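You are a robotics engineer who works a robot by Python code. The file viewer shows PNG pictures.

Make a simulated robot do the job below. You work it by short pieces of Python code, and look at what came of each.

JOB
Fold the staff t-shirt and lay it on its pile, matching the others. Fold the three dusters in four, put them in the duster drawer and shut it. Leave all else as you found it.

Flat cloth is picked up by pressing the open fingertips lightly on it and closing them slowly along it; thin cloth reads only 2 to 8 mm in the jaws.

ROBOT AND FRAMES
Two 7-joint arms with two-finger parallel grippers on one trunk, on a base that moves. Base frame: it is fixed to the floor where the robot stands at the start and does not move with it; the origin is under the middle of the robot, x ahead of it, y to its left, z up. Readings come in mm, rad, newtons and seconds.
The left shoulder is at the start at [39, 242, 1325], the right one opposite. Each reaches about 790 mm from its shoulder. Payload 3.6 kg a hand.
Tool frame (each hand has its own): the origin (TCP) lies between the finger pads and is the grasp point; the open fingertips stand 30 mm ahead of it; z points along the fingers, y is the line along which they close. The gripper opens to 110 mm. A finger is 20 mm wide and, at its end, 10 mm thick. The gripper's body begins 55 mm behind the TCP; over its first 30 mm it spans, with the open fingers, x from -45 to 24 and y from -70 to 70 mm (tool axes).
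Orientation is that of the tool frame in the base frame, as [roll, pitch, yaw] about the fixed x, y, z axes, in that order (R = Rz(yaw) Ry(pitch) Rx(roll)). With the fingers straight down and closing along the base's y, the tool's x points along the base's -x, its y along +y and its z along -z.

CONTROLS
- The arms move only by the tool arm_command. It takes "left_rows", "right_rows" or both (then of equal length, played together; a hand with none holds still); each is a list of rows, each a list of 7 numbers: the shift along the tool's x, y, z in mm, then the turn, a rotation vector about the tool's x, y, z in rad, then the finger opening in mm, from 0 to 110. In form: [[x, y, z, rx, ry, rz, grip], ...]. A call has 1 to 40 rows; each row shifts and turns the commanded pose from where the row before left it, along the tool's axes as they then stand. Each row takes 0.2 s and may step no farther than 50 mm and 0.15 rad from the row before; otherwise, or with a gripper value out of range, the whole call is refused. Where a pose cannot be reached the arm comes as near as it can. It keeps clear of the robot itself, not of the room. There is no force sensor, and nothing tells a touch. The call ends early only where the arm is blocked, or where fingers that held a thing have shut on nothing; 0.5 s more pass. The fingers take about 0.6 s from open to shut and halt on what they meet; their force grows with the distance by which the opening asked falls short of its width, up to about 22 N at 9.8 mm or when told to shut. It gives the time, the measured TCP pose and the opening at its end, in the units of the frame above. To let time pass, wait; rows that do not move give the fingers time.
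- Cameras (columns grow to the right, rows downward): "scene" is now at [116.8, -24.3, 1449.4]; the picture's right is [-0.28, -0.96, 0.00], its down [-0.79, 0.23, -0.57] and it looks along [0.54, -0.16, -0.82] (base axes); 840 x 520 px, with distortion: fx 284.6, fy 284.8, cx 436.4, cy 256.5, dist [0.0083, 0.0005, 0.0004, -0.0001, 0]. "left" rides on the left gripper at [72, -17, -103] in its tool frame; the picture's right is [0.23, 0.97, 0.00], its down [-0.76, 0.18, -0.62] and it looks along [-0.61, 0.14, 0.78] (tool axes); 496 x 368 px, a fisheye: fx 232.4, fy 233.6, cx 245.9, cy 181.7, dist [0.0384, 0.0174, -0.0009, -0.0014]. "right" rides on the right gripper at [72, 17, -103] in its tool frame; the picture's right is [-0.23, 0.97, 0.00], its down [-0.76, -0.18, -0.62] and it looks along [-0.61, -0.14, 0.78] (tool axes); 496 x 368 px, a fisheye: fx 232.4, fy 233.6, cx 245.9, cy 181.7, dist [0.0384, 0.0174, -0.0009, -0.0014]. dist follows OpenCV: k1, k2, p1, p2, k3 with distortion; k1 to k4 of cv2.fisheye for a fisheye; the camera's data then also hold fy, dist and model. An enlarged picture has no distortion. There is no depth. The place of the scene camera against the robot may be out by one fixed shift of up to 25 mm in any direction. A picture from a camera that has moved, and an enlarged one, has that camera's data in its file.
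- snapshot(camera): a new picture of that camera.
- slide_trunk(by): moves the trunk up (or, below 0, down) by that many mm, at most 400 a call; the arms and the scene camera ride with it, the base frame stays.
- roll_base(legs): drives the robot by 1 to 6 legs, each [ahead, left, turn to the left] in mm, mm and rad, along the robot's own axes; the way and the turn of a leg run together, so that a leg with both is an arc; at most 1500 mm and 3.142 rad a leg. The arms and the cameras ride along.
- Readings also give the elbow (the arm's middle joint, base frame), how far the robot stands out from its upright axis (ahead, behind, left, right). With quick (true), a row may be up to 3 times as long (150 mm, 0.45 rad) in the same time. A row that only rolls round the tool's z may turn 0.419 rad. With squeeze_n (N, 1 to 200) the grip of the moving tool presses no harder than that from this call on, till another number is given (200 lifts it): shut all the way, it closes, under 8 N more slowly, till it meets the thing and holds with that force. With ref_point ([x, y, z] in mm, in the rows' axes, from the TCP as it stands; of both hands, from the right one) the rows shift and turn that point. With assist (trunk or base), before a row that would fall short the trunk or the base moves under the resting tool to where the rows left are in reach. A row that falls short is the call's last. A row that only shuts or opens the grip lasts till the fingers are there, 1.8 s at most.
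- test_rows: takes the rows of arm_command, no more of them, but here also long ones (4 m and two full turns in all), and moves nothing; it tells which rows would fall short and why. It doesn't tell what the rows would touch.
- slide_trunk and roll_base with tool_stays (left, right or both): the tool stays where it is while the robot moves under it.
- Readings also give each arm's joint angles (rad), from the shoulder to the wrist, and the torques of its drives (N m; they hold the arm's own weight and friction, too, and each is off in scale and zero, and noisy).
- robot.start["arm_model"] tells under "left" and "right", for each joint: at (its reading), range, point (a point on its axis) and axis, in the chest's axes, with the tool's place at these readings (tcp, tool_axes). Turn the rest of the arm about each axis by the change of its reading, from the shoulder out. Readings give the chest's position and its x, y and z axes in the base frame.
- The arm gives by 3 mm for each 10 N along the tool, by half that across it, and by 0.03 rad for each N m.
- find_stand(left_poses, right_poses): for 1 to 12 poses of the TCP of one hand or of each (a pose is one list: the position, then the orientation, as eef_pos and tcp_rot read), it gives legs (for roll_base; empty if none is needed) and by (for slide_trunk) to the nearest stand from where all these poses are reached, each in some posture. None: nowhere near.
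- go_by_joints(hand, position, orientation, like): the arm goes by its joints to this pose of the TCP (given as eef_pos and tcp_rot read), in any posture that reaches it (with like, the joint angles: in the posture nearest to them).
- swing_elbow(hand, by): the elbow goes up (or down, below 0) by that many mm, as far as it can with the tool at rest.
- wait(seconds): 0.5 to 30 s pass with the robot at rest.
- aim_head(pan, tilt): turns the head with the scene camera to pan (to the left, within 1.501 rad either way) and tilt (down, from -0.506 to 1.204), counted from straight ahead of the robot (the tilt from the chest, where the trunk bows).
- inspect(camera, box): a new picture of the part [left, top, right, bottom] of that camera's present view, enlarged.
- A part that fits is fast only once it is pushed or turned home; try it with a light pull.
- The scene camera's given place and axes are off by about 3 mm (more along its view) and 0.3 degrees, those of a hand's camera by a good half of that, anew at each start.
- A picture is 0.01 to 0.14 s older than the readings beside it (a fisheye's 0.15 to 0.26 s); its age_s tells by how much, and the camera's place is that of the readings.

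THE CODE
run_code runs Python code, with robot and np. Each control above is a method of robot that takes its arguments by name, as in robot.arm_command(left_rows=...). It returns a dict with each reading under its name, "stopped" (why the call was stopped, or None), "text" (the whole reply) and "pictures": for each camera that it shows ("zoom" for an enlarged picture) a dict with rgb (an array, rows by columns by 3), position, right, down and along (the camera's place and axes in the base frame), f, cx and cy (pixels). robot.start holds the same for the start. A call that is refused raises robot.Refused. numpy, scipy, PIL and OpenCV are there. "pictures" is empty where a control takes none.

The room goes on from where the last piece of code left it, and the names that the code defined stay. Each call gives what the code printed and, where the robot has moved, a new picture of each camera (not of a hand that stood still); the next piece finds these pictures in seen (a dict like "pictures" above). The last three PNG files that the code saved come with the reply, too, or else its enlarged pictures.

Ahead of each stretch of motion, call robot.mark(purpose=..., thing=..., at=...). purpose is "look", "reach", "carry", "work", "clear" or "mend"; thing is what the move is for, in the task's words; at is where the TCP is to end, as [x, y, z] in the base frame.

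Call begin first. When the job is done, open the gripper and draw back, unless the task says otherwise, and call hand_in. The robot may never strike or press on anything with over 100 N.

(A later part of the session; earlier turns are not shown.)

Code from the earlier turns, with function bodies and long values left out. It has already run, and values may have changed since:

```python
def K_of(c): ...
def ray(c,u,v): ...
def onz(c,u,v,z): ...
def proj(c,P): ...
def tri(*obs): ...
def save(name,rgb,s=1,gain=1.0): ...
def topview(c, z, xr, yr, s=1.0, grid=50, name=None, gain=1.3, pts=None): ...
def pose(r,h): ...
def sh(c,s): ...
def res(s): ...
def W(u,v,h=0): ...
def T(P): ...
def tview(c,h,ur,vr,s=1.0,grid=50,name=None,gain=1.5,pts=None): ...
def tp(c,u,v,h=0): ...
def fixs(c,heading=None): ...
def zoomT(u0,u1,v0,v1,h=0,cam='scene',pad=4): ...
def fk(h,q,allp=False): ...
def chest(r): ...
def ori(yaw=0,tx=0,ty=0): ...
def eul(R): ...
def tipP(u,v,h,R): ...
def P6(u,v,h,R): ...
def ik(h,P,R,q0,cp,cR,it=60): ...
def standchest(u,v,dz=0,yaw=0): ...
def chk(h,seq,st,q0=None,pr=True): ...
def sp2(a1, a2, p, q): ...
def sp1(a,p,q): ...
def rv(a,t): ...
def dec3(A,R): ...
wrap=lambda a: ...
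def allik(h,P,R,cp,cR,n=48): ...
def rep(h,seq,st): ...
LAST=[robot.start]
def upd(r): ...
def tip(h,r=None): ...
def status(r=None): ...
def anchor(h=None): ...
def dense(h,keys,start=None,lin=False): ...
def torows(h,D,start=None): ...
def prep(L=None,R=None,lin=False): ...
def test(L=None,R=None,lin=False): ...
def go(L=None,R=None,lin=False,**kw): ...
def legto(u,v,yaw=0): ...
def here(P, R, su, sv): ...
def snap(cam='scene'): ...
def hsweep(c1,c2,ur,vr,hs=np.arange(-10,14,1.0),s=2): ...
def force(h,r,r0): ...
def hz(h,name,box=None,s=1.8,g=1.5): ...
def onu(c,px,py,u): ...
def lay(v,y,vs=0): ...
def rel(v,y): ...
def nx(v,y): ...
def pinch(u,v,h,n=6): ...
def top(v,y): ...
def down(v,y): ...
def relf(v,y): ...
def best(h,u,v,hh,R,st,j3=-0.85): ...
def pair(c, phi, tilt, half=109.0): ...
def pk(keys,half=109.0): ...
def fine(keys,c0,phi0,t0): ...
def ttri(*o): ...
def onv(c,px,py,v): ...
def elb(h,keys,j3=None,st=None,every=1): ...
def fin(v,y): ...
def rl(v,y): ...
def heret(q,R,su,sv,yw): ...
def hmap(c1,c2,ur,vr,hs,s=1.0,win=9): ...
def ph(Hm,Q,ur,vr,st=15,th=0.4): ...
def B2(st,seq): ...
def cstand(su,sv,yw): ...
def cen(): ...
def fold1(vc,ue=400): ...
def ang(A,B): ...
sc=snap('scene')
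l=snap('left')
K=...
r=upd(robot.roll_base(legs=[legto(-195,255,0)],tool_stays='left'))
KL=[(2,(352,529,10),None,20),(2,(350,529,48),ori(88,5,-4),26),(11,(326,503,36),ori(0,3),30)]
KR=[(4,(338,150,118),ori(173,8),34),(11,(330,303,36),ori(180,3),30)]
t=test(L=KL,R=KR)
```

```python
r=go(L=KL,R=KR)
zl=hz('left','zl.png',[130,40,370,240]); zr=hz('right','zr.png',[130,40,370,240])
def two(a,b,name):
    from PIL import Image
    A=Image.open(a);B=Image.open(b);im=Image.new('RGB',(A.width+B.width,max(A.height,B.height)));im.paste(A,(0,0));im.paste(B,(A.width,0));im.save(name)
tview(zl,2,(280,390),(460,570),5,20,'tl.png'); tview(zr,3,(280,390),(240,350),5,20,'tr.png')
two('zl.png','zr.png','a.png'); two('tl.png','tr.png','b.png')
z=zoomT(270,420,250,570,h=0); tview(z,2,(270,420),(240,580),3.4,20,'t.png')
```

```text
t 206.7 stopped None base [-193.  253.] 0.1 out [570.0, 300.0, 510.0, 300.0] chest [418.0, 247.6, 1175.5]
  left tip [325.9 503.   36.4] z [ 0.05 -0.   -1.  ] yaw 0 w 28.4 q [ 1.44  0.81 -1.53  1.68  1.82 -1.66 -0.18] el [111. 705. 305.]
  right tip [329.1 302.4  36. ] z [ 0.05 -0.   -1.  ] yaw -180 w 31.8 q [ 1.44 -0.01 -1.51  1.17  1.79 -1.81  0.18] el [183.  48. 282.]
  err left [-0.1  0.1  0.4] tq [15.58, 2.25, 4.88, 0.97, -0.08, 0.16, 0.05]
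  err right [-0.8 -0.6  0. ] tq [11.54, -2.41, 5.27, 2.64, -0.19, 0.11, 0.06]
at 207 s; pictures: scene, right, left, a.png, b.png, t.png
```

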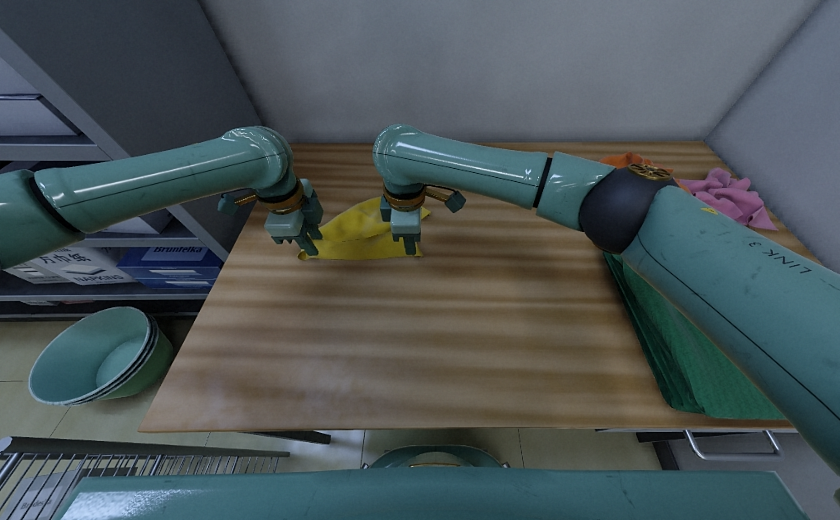

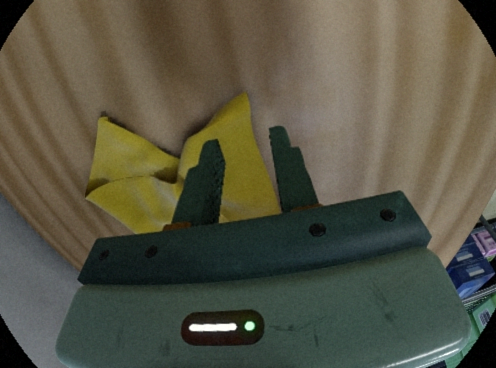

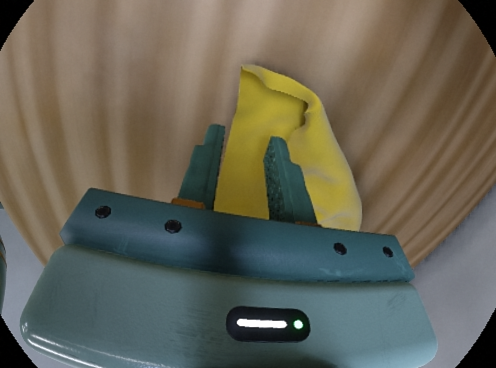

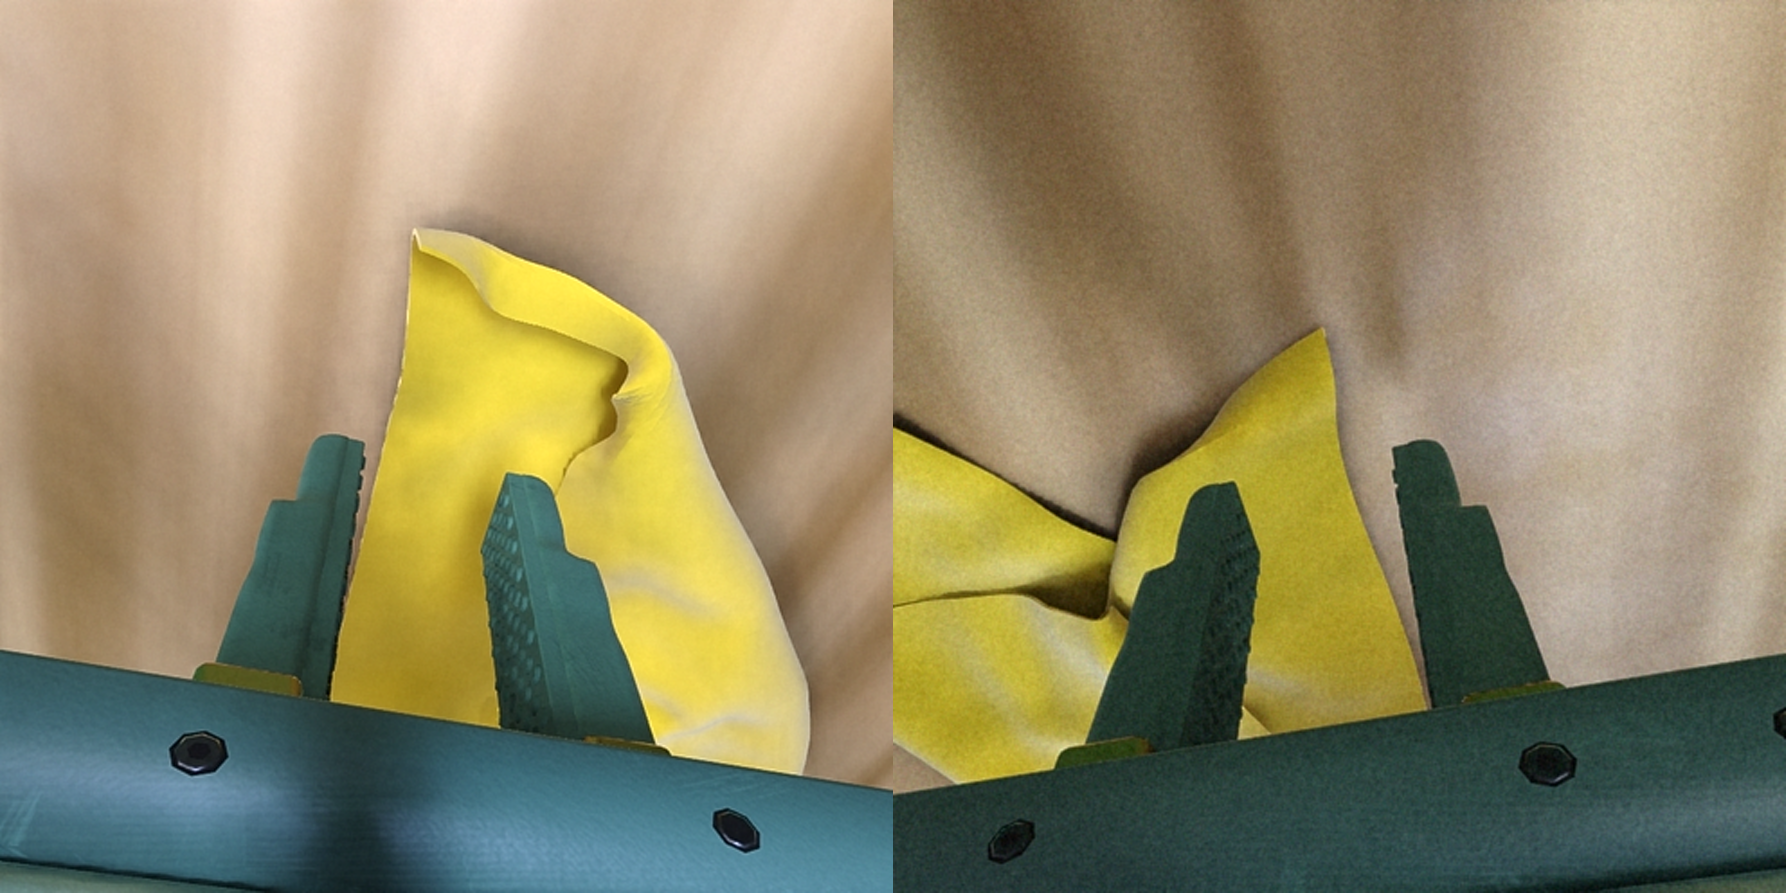

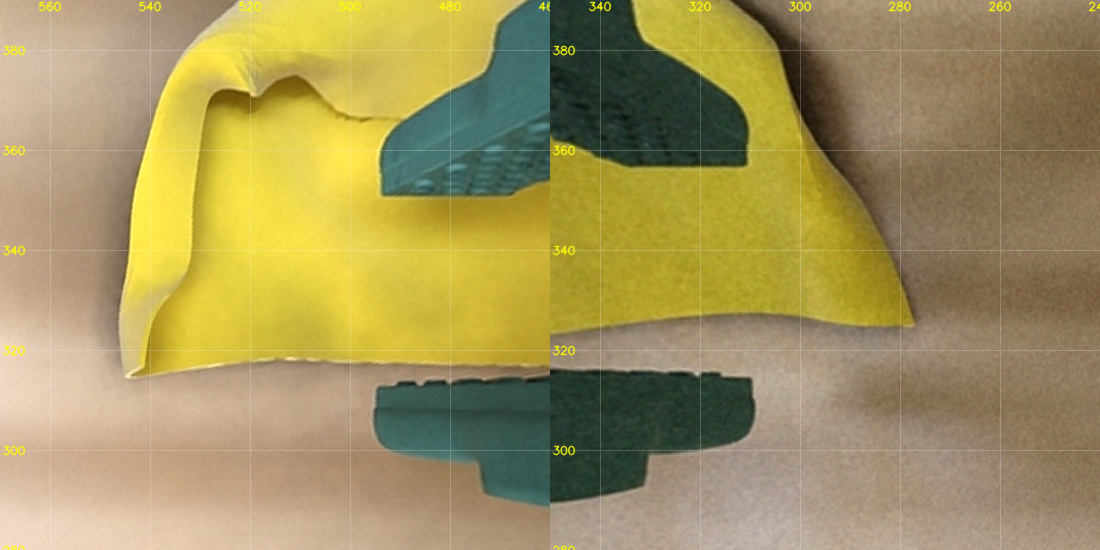

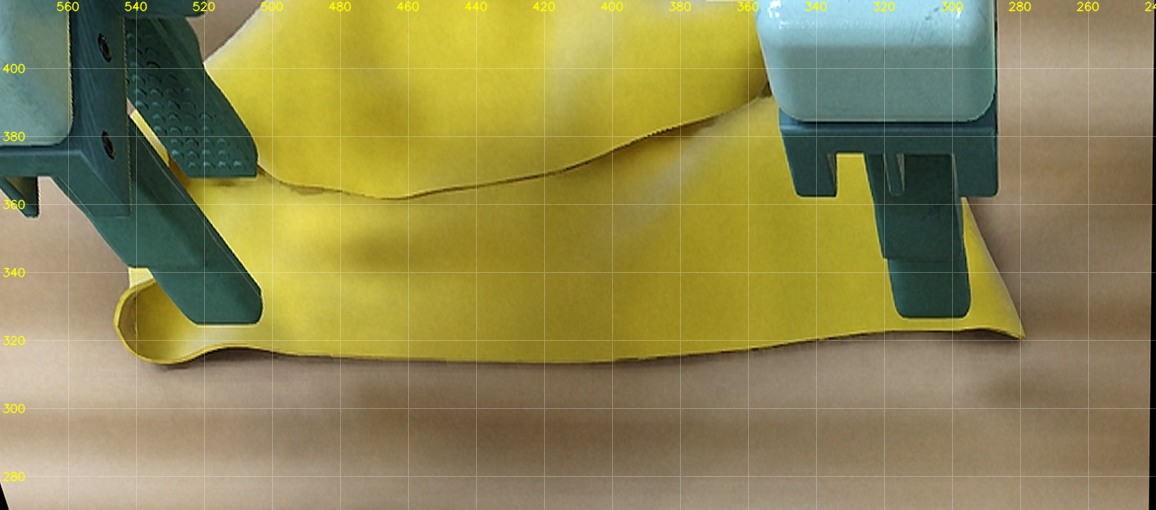

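```python
robot.mark(purpose='mend',thing='yellow duster',at=[float(x) for x in tipP(325.5,515,-4.5,ori(0,3))])
r0=LAST[0]
r=go(L=[(2,(325.5,515,8),None,29),(2,(325.5,515,-4.5),None,29),(2,None,None,12),(1,None,None,0)],
     R=[(2,(334.5,306,8),None,29),(2,(334.5,306,-6),None,29),(2,None,None,12),(1,None,None,0)],lin=True)
print(force('left',r,r0),force('right',r,r0),cen())
zl=hz('left','zl.png'); zr=hz('right','zr.png'); two('zl.png','zr.png','a.png')
```

```text
t 213.8 stopped None base [-193.  253.] 0.1 out [580.0, 300.0, 510.0, 300.0] chest [416.8, 247.8, 1176.2]
  left tip [325.2 514.3  -2.3] z [ 0.05 -0.   -1.  ] yaw 0 w 2.8 q [ 1.38  0.8  -1.56  1.62  1.73 -1.56 -0.26] el [107. 705. 290.]
  right tip [333.8 305.7  -3.8] z [ 0.05 -0.   -1.  ] yaw -180 w 2.0 q [ 1.36 -0.05 -1.52  1.05  1.69 -1.72  0.08] el [174.  62. 261.]
  err left [-0.3 -0.6  2.2] tq [13.73, 2.24, 4.12, 0.91, -0.18, 0.14, -0.01]
  err right [-0.7 -0.3  2.2] tq [9.68, -2.29, 3.58, 1.54, -0.18, -0.06, 0.04]
[-0.5  0.   3.9] [0.1 0.5 4.6] (array([329.46600195, 409.98854695,  -3.01155402]), np.float64(104.4256230690833), np.float64(2.3675330090658395))
at 214 s; pictures: scene, right, left, zl.png, zr.png, a.png
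```

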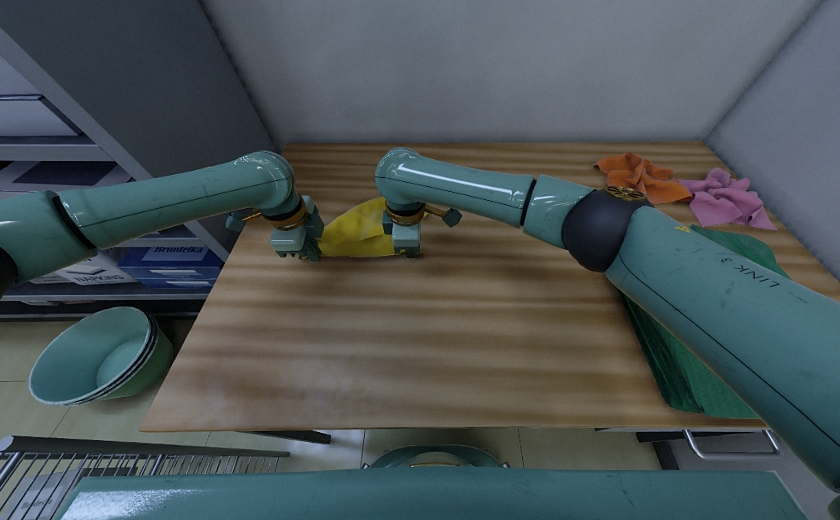

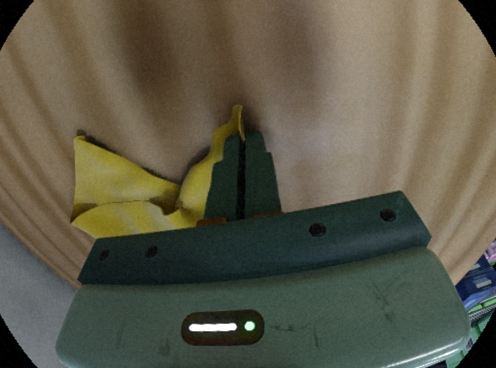

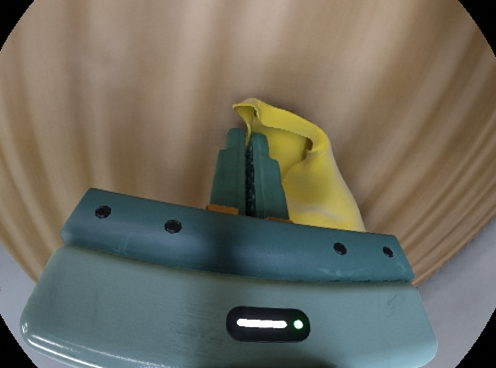

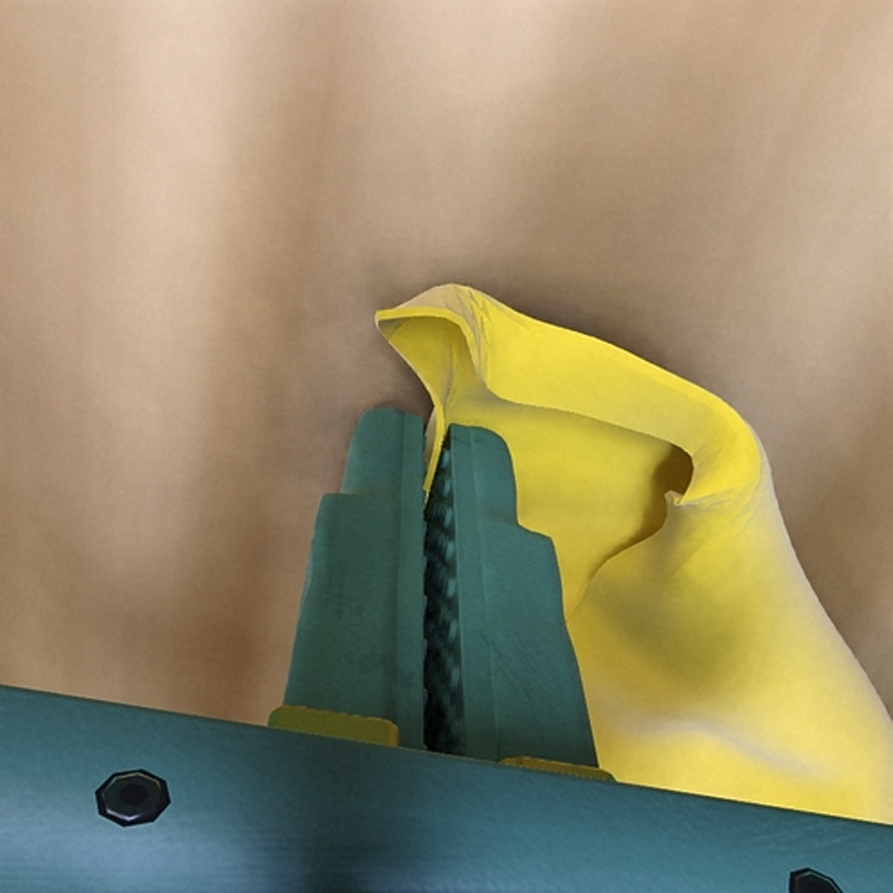

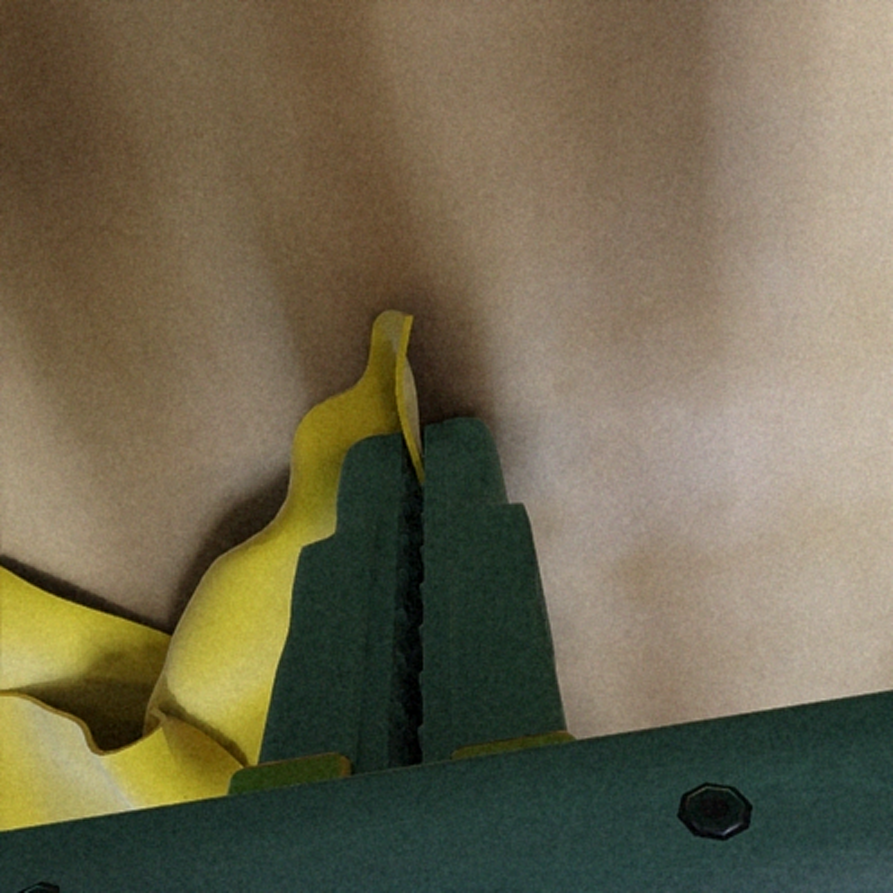

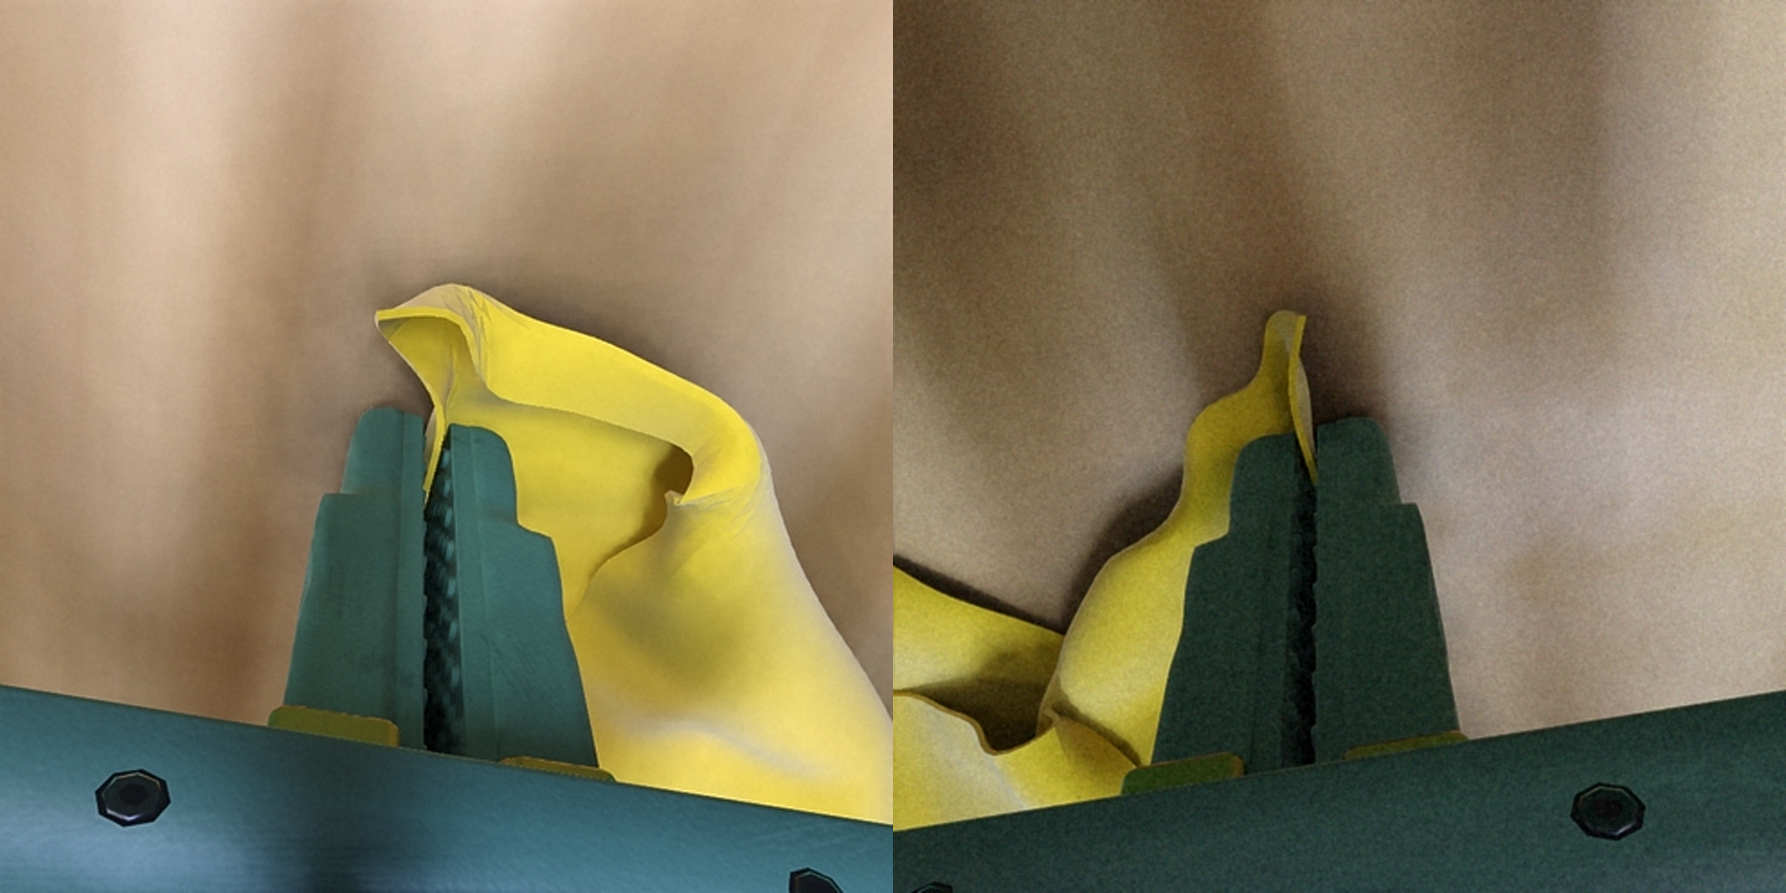

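```python
c0,hf,ph=cen(); c0[2]=-5
K=fine([(2,(333,410,45),2,5,None),(4,(375,405,200),1,22,None),(5,(410,400,330),0,32,None)],c0,ph,3)
A=pk(K,104.7); t=test(**A)
if 'every row' in t['text']:
    robot.mark(purpose='mend',thing='yellow duster',at=[float(x) for x in W(410,400,355)])
    r=go(**A)
    z=fixs(robot.inspect(camera='scene',box=[210,20,470,240])['pictures']['zoom']); save('z.png',z['rgb'],1.6,1.5)
```

```text
11 rows: every row is in reach
t 216.5 stopped None base [-193.  253.] 0.1 out [610.0, 300.0, 520.0, 300.0] chest [417.7, 247.9, 1176.0]
  left tip [409.6 504.9 330.8] z [ 0.53  0.   -0.85] yaw 0 w 2.0 q [ 1.91  0.82 -1.35  1.73  1.92 -1.89 -0.08] el [112. 708. 420.]
  right tip [409.3 295.2 330.5] z [ 0.53  0.   -0.85] yaw -180 w 1.8 q [ 1.93  0.03 -1.36  1.29  1.84 -2.02  0.3 ] el [189.  35. 440.]
  err left [-0.4  0.2  0.9] tq [15.21, -0.59, 4.91, -0.69, -0.72, 0.12, 0.04]
  err right [-0.8 -0.2  0.5] tq [11.7, 2.83, 5.2, -0.93, -0.58, -0.36, 0.04]
at 217 s; pictures: scene, right, left, z.png
```

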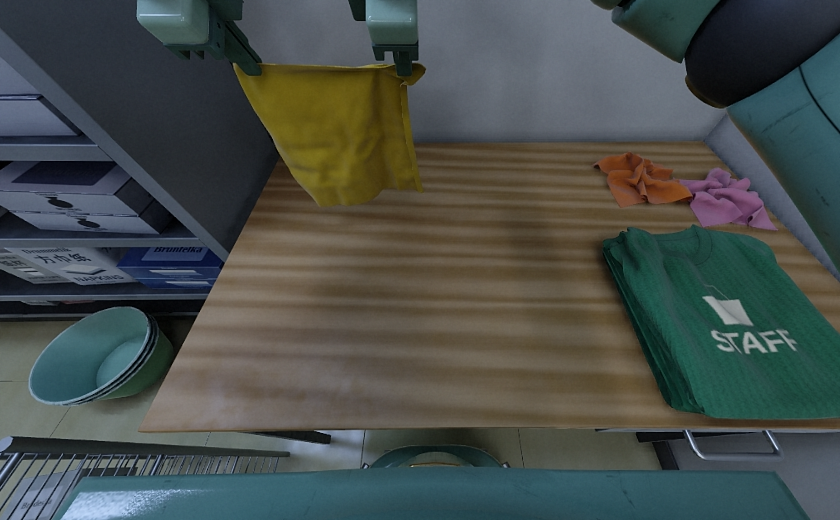

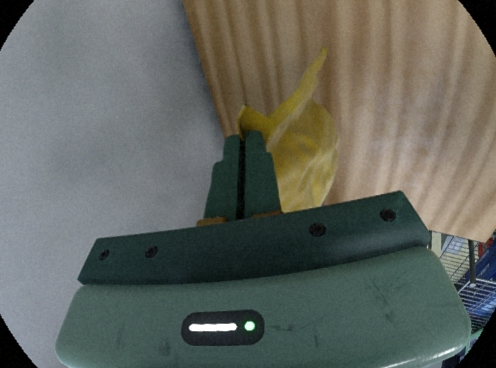

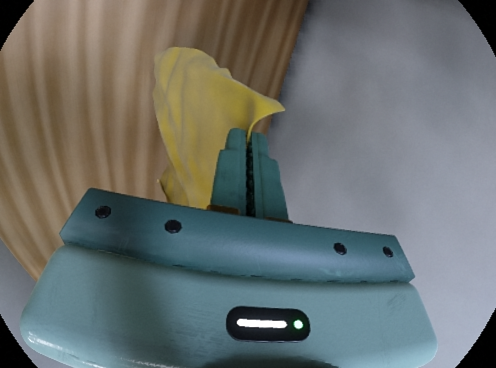

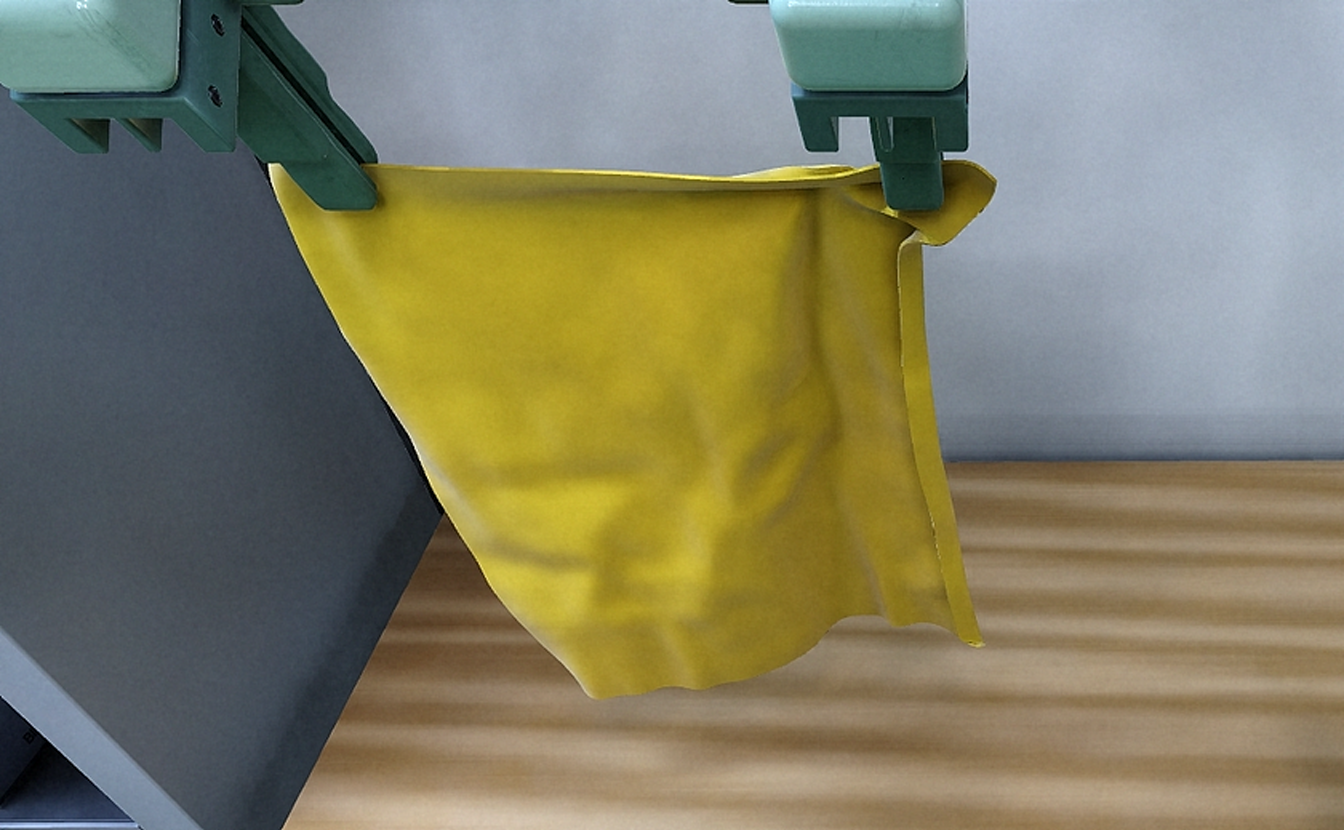

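```python
zl=hz('left','zl.png',[120,25,300,215],1.8,1.6); zr=hz('right','zr.png',[210,25,390,215],1.8,2.0); two('zl.png','zr.png','a.png')
sc=snap('scene'); l=snap('left'); rr=snap('right')
z=fixs(robot.inspect(camera='scene',box=[270,130,440,230])['pictures']['zoom']); save('z.png',z['rgb'],1.4,1.8)
```

```text
at 220 s; pictures: zr.png, a.png, z.png
```

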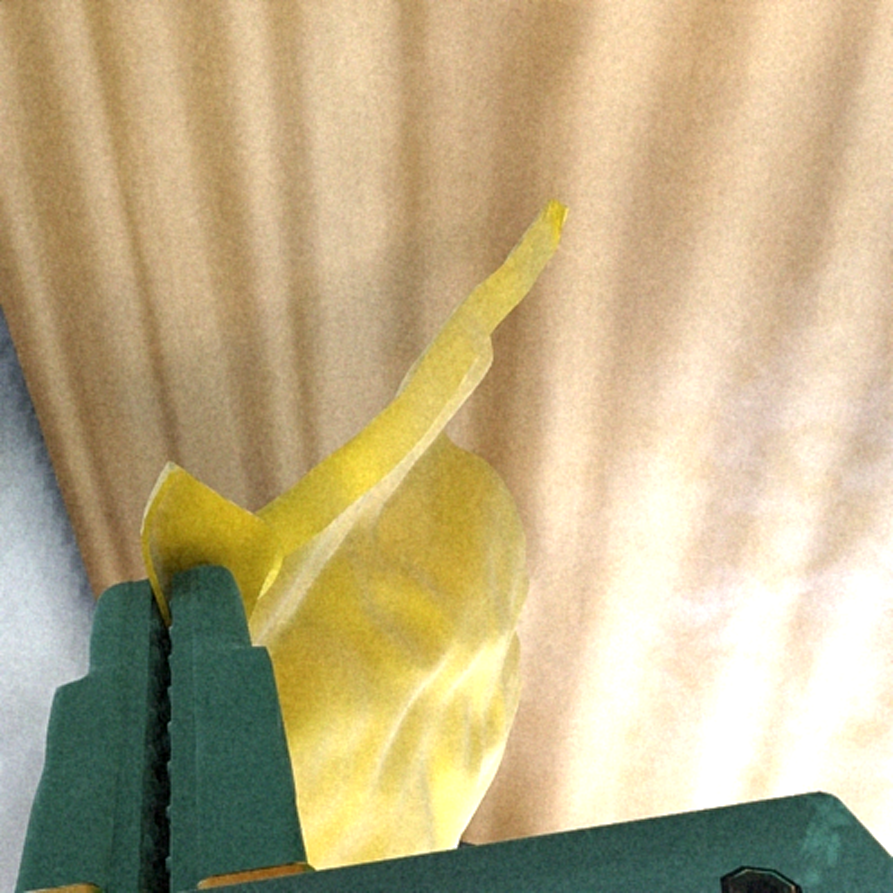

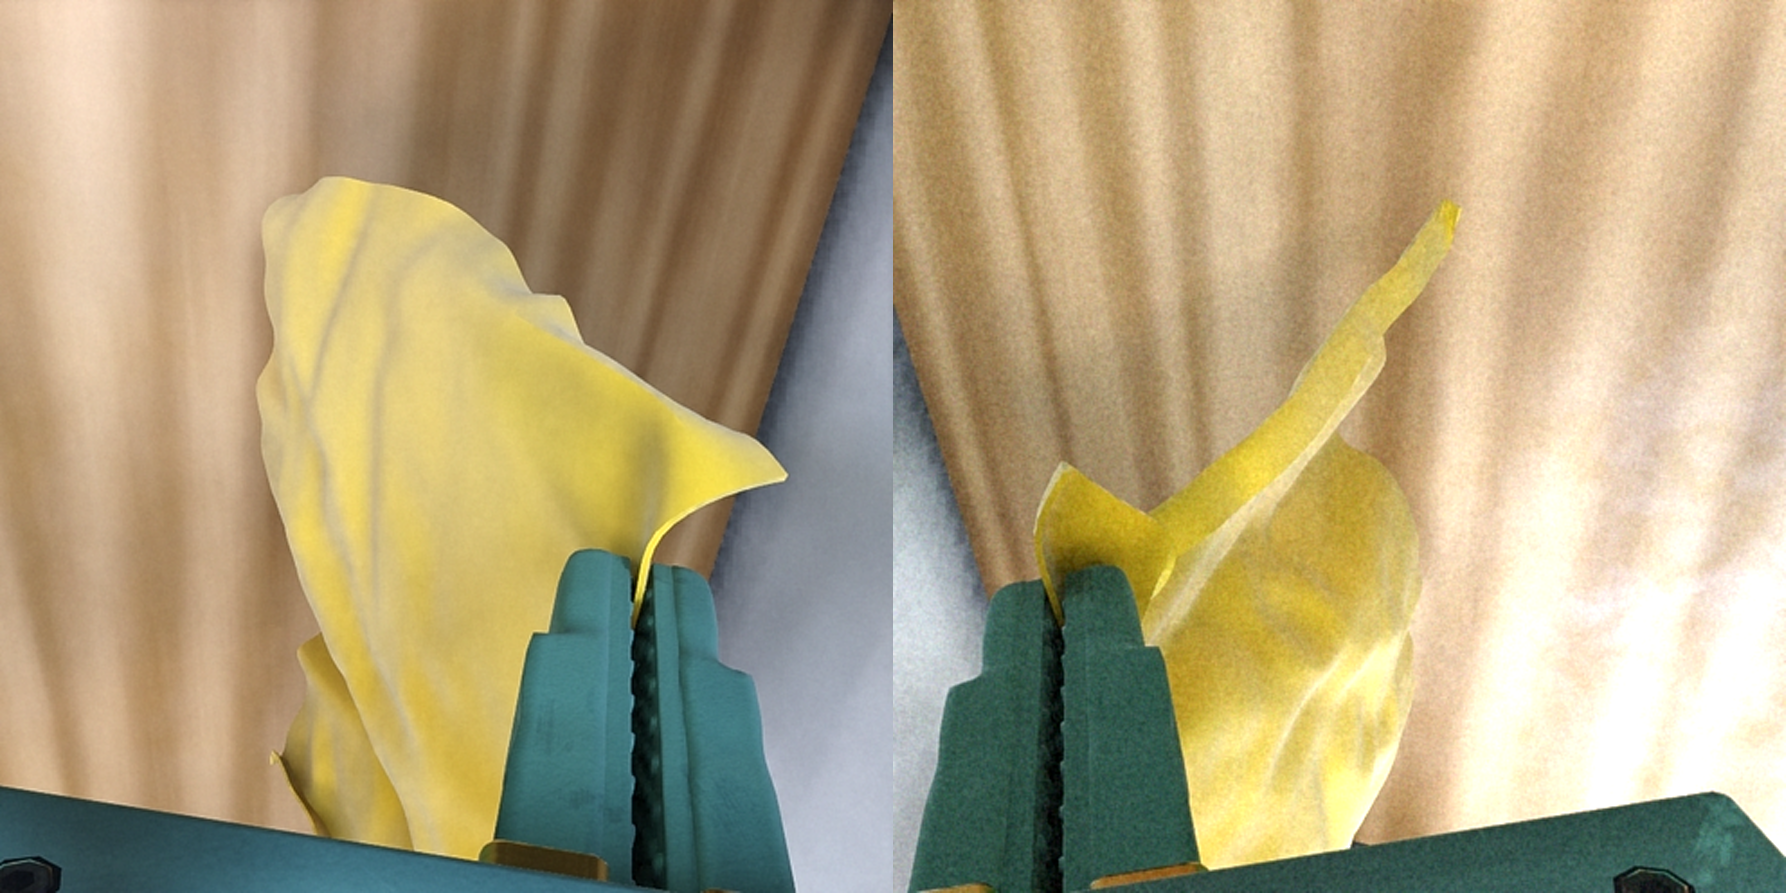

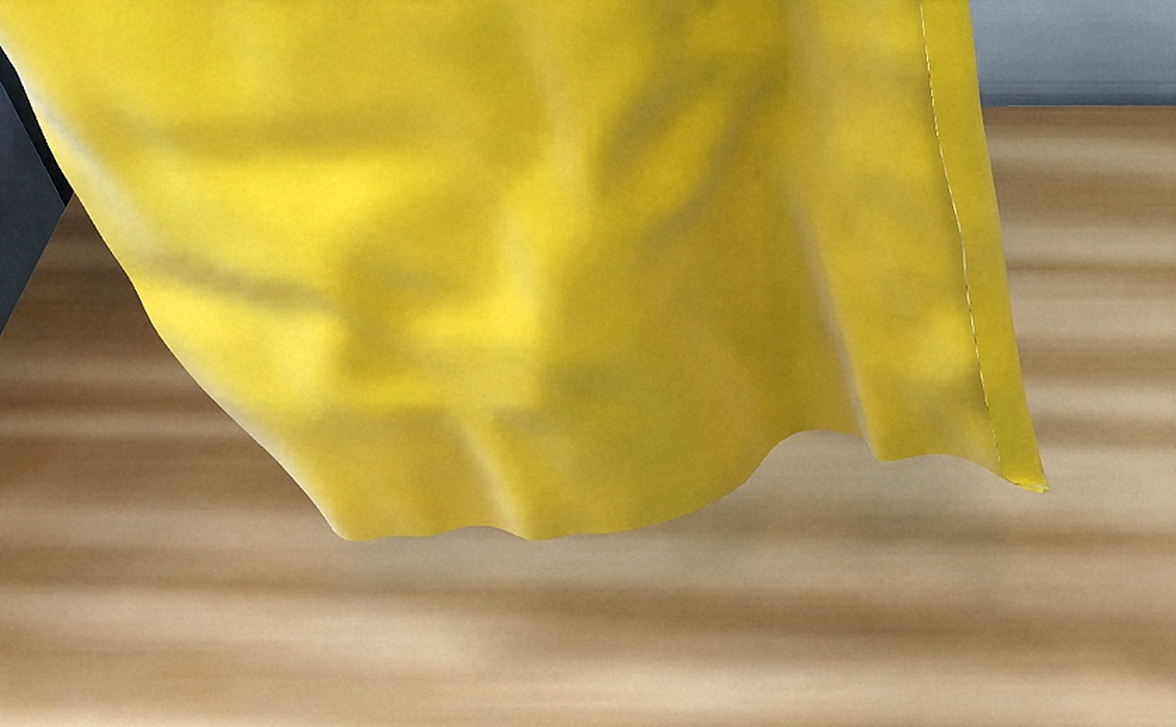

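```python
K=fine([(2,(432,400,280),0,32,None),(3,(365,400,205),0,24,None),(3,(260,400,120),0,10,None),(3,(160,400,60),0,-4,None),(3,(105,400,35),0,-10,None)],(410,400,330),0,32)
A=pk(K,104.7); t=test(**A); print(elb('left',A['L'],every=3))
if 'every row' in t['text']:
    robot.mark(purpose='mend',thing='yellow duster',at=[float(x) for x in W(105,400,65)])
    r=go(**A)
    z=zoomT(80,420,240,570,h=0); save('z.png',z['rgb'],1.4,1.5)
    tview(z,2,(60,440),(220,600),2.4,20,'t.png')
```

```text
14 rows: every row is in reach
[[120. 703. 402.]
 [108. 719. 365.]
 [ 78. 744. 339.]
 [ 48. 757. 302.]
 [ 25. 764. 279.]
 [ 21. 766. 278.]]
t 223.0 stopped None base [-193.  253.] 0.1 out [440.0, 300.0, 570.0, 310.0] chest [418.1, 248.0, 1174.8]
  left tip [103.9 504.7  35.5] z [-0.17 -0.   -0.98] yaw 0 w 2.0 q [ 1.41  1.12 -1.69  2.36  1.87 -1.73  0.22] el [ 37. 767. 316.]
  right tip [103.7 295.   34.8] z [-0.17  0.   -0.99] yaw -180 w 1.8 q [ 1.42  0.12 -1.68  1.9   1.96 -1.81  0.79] el [181.   9. 271.]
  err left [-1.1  0.1  0.5] tq [9.6, 1.9, 3.64, 1.92, 0.06, 0.06, 0.03]
  err right [-1.4 -0.3 -0.1] tq [8.44, -2.44, 5.61, 2.27, 0.19, 0.09, 0.0]
at 223 s; pictures: scene, right, left, z.png, t.png
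```

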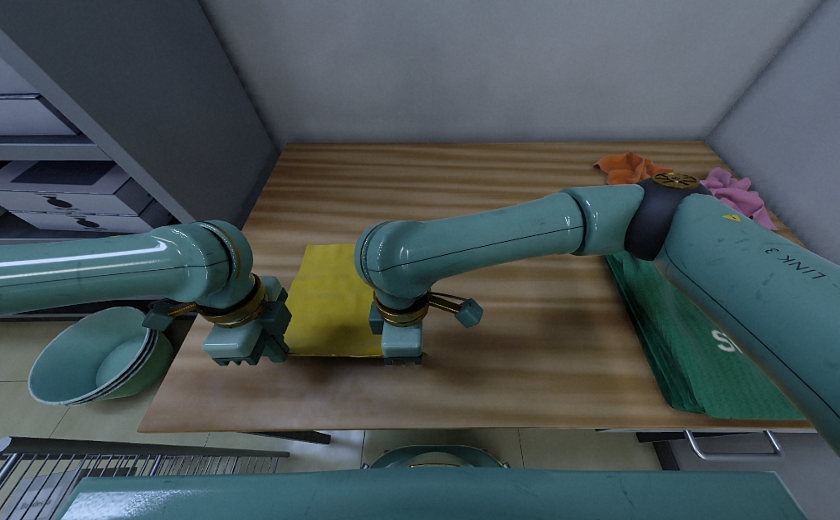

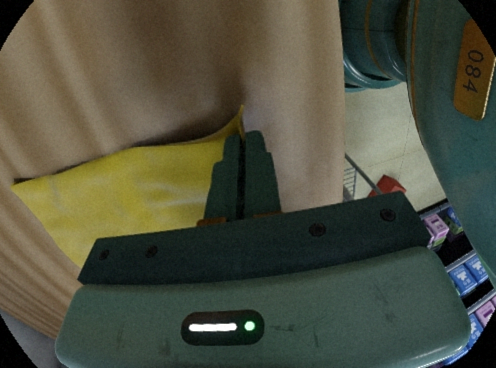

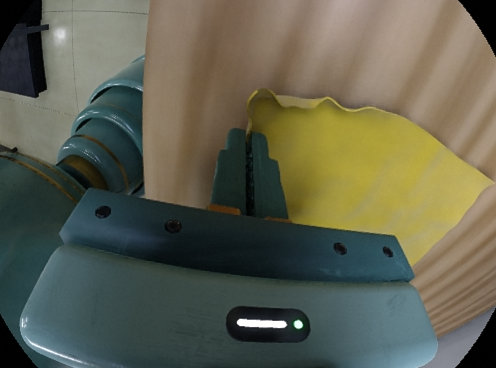

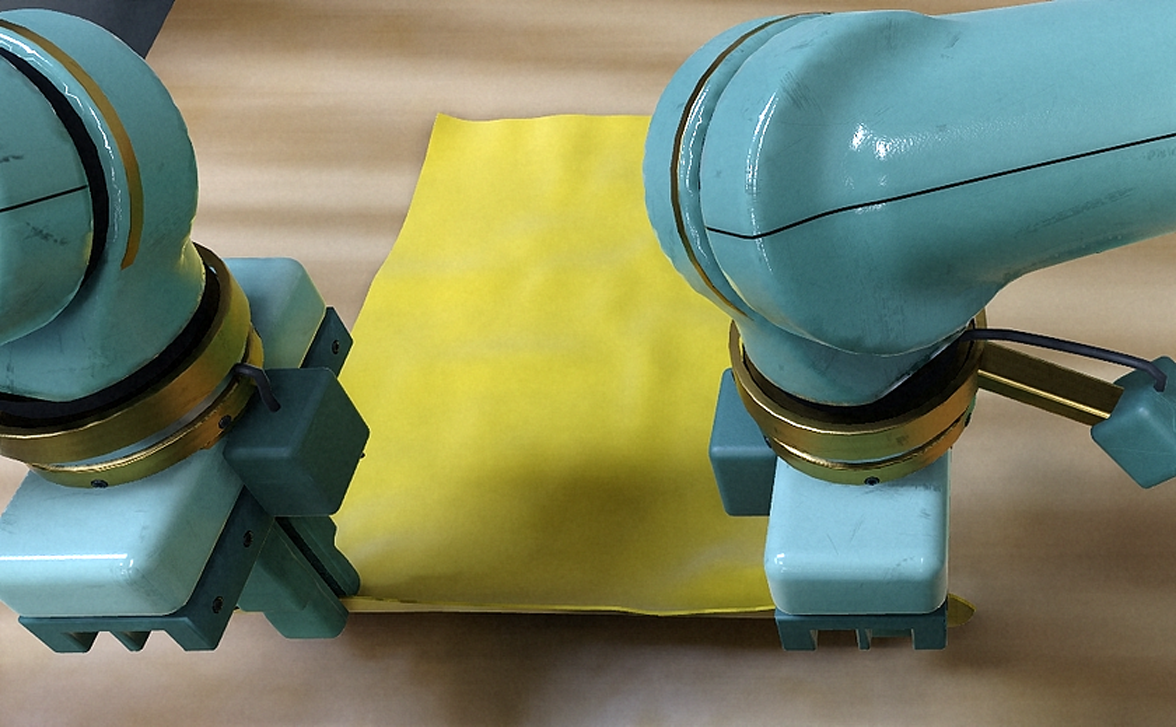

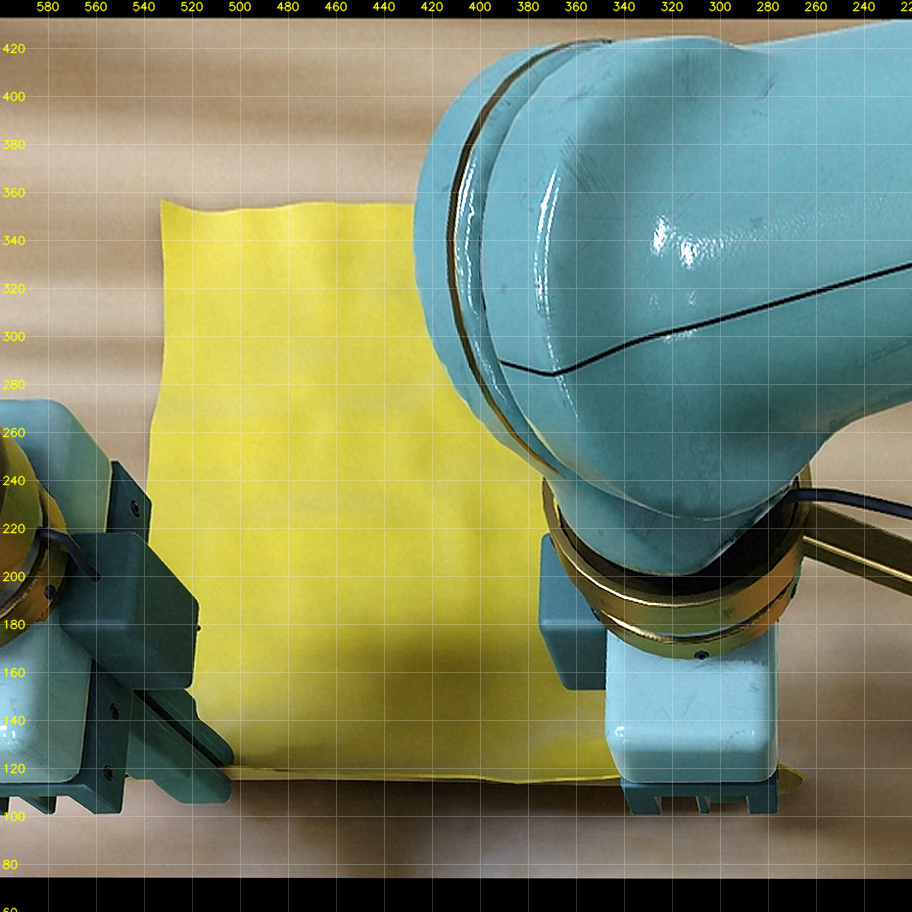

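```python
rr=snap('right'); l=snap('left')
print(tp(rr,13,184,4), tp(l,493,183,3))
tview(rr,3,(80,400),(220,420),2.5,20,'tr.png'); tview(l,3,(80,400),(400,600),2.5,20,'tl.png'); two('tl.png','tr.png','a.png')
```

```text
[331.9 270.5   4. ] [350.9 537.1   3. ]
at 223 s; pictures: tr.png, tl.png, a.png
```

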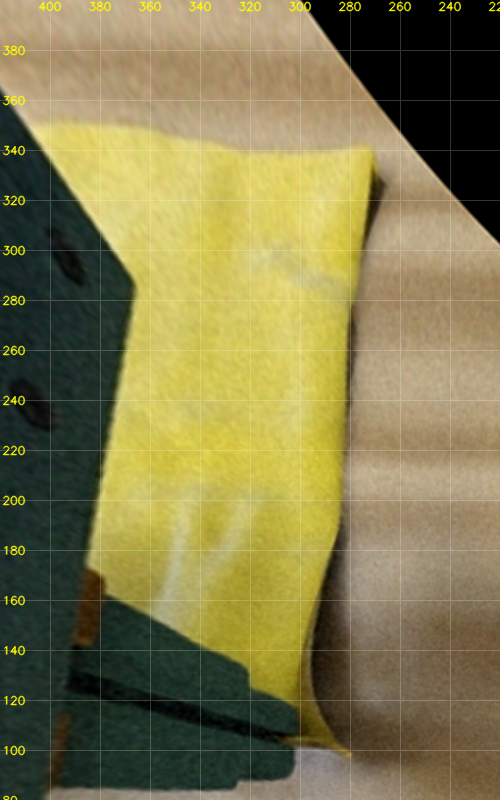

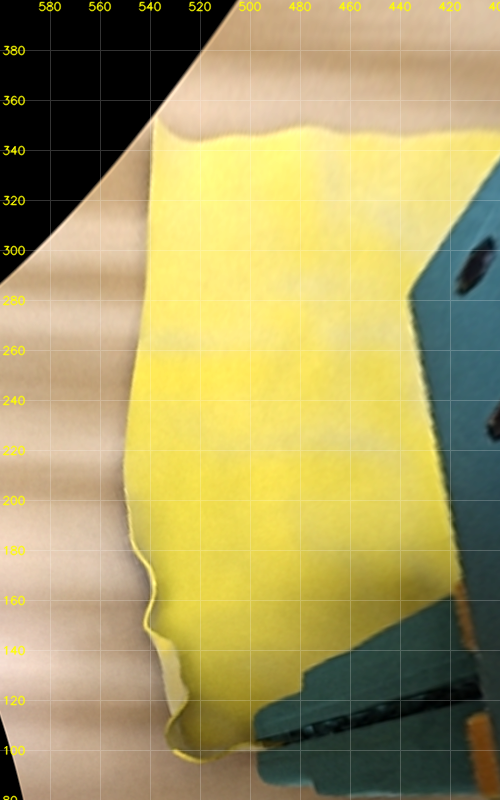

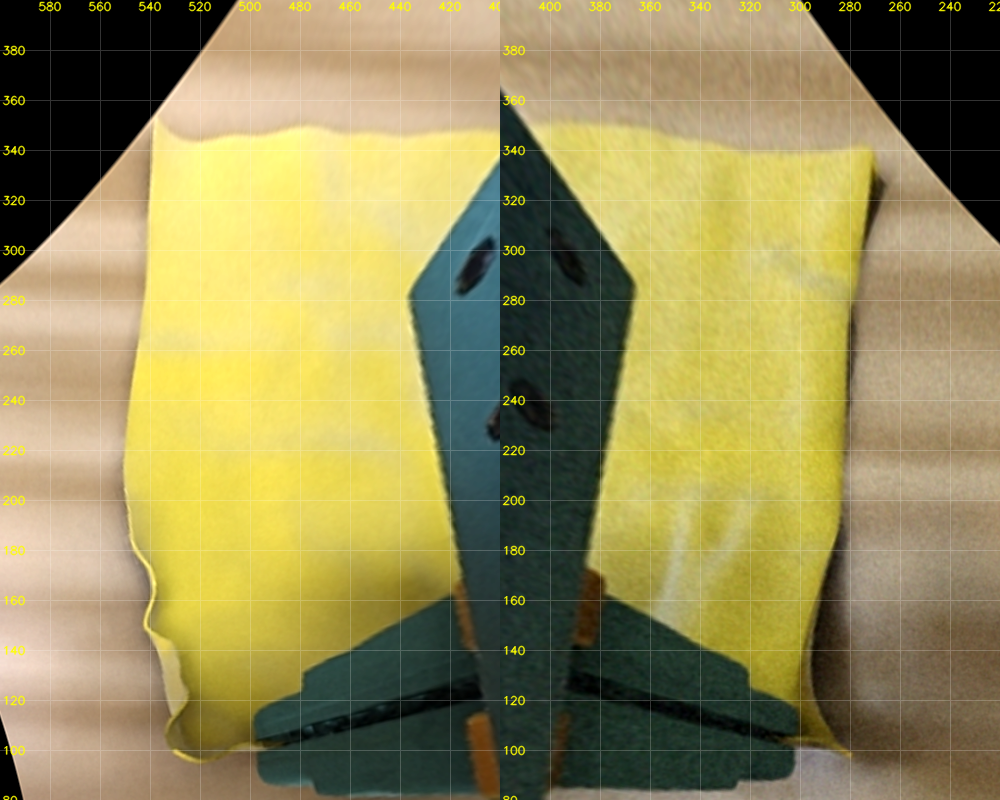

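```python
K=fine([(2,(138,400,72),0,-8,None),(2,(205,399,98),-1,-6,None),(2,(270,398,72),-2,-8,None),(3,(331,398,10),-2,-10,None)],(105,400,35),0,-10)
A=pk(K,104.7); t=test(**A)
if 'every row' in t['text']:
    robot.mark(purpose='work',thing='yellow duster',at=[float(x) for x in W(331,398,40)])
    r=go(**A)
    z=zoomT(180,400,240,570,h=0); save('z.png',z['rgb'],1.4,1.5)
    tview(z,4,(180,400),(240,580),3,20,'t.png')
```

```text
9 rows: every row is in reach
t 225.4 stopped None base [-193.  253.] 0.1 out [620.0, 300.0, 470.0, 300.0] chest [417.4, 248.0, 1176.3]
  left tip [334.4 502.1  10.8] z [-0.18  0.01 -0.98] yaw -2 w 2.0 q [ 1.42  0.64 -1.54  1.33  2.05 -1.82 -0.34] el [140. 661. 292.]
  right tip [326.2 293.1   9.7] z [-0.17  0.   -0.99] yaw 178 w 1.8 q [ 1.39 -0.11 -1.47  0.84  1.97 -1.87 -0.01] el [175.  78. 273.]
  err left [-0.2 -0.5  0.8] tq [17.0, 2.27, 4.42, 1.19, -0.17, 0.09, 0.07]
  err right [-1.3 -0.1 -0.2] tq [11.39, -2.29, 3.88, 2.7, -0.06, -0.02, 0.06]
at 225 s; pictures: scene, right, left, z.png, t.png
```

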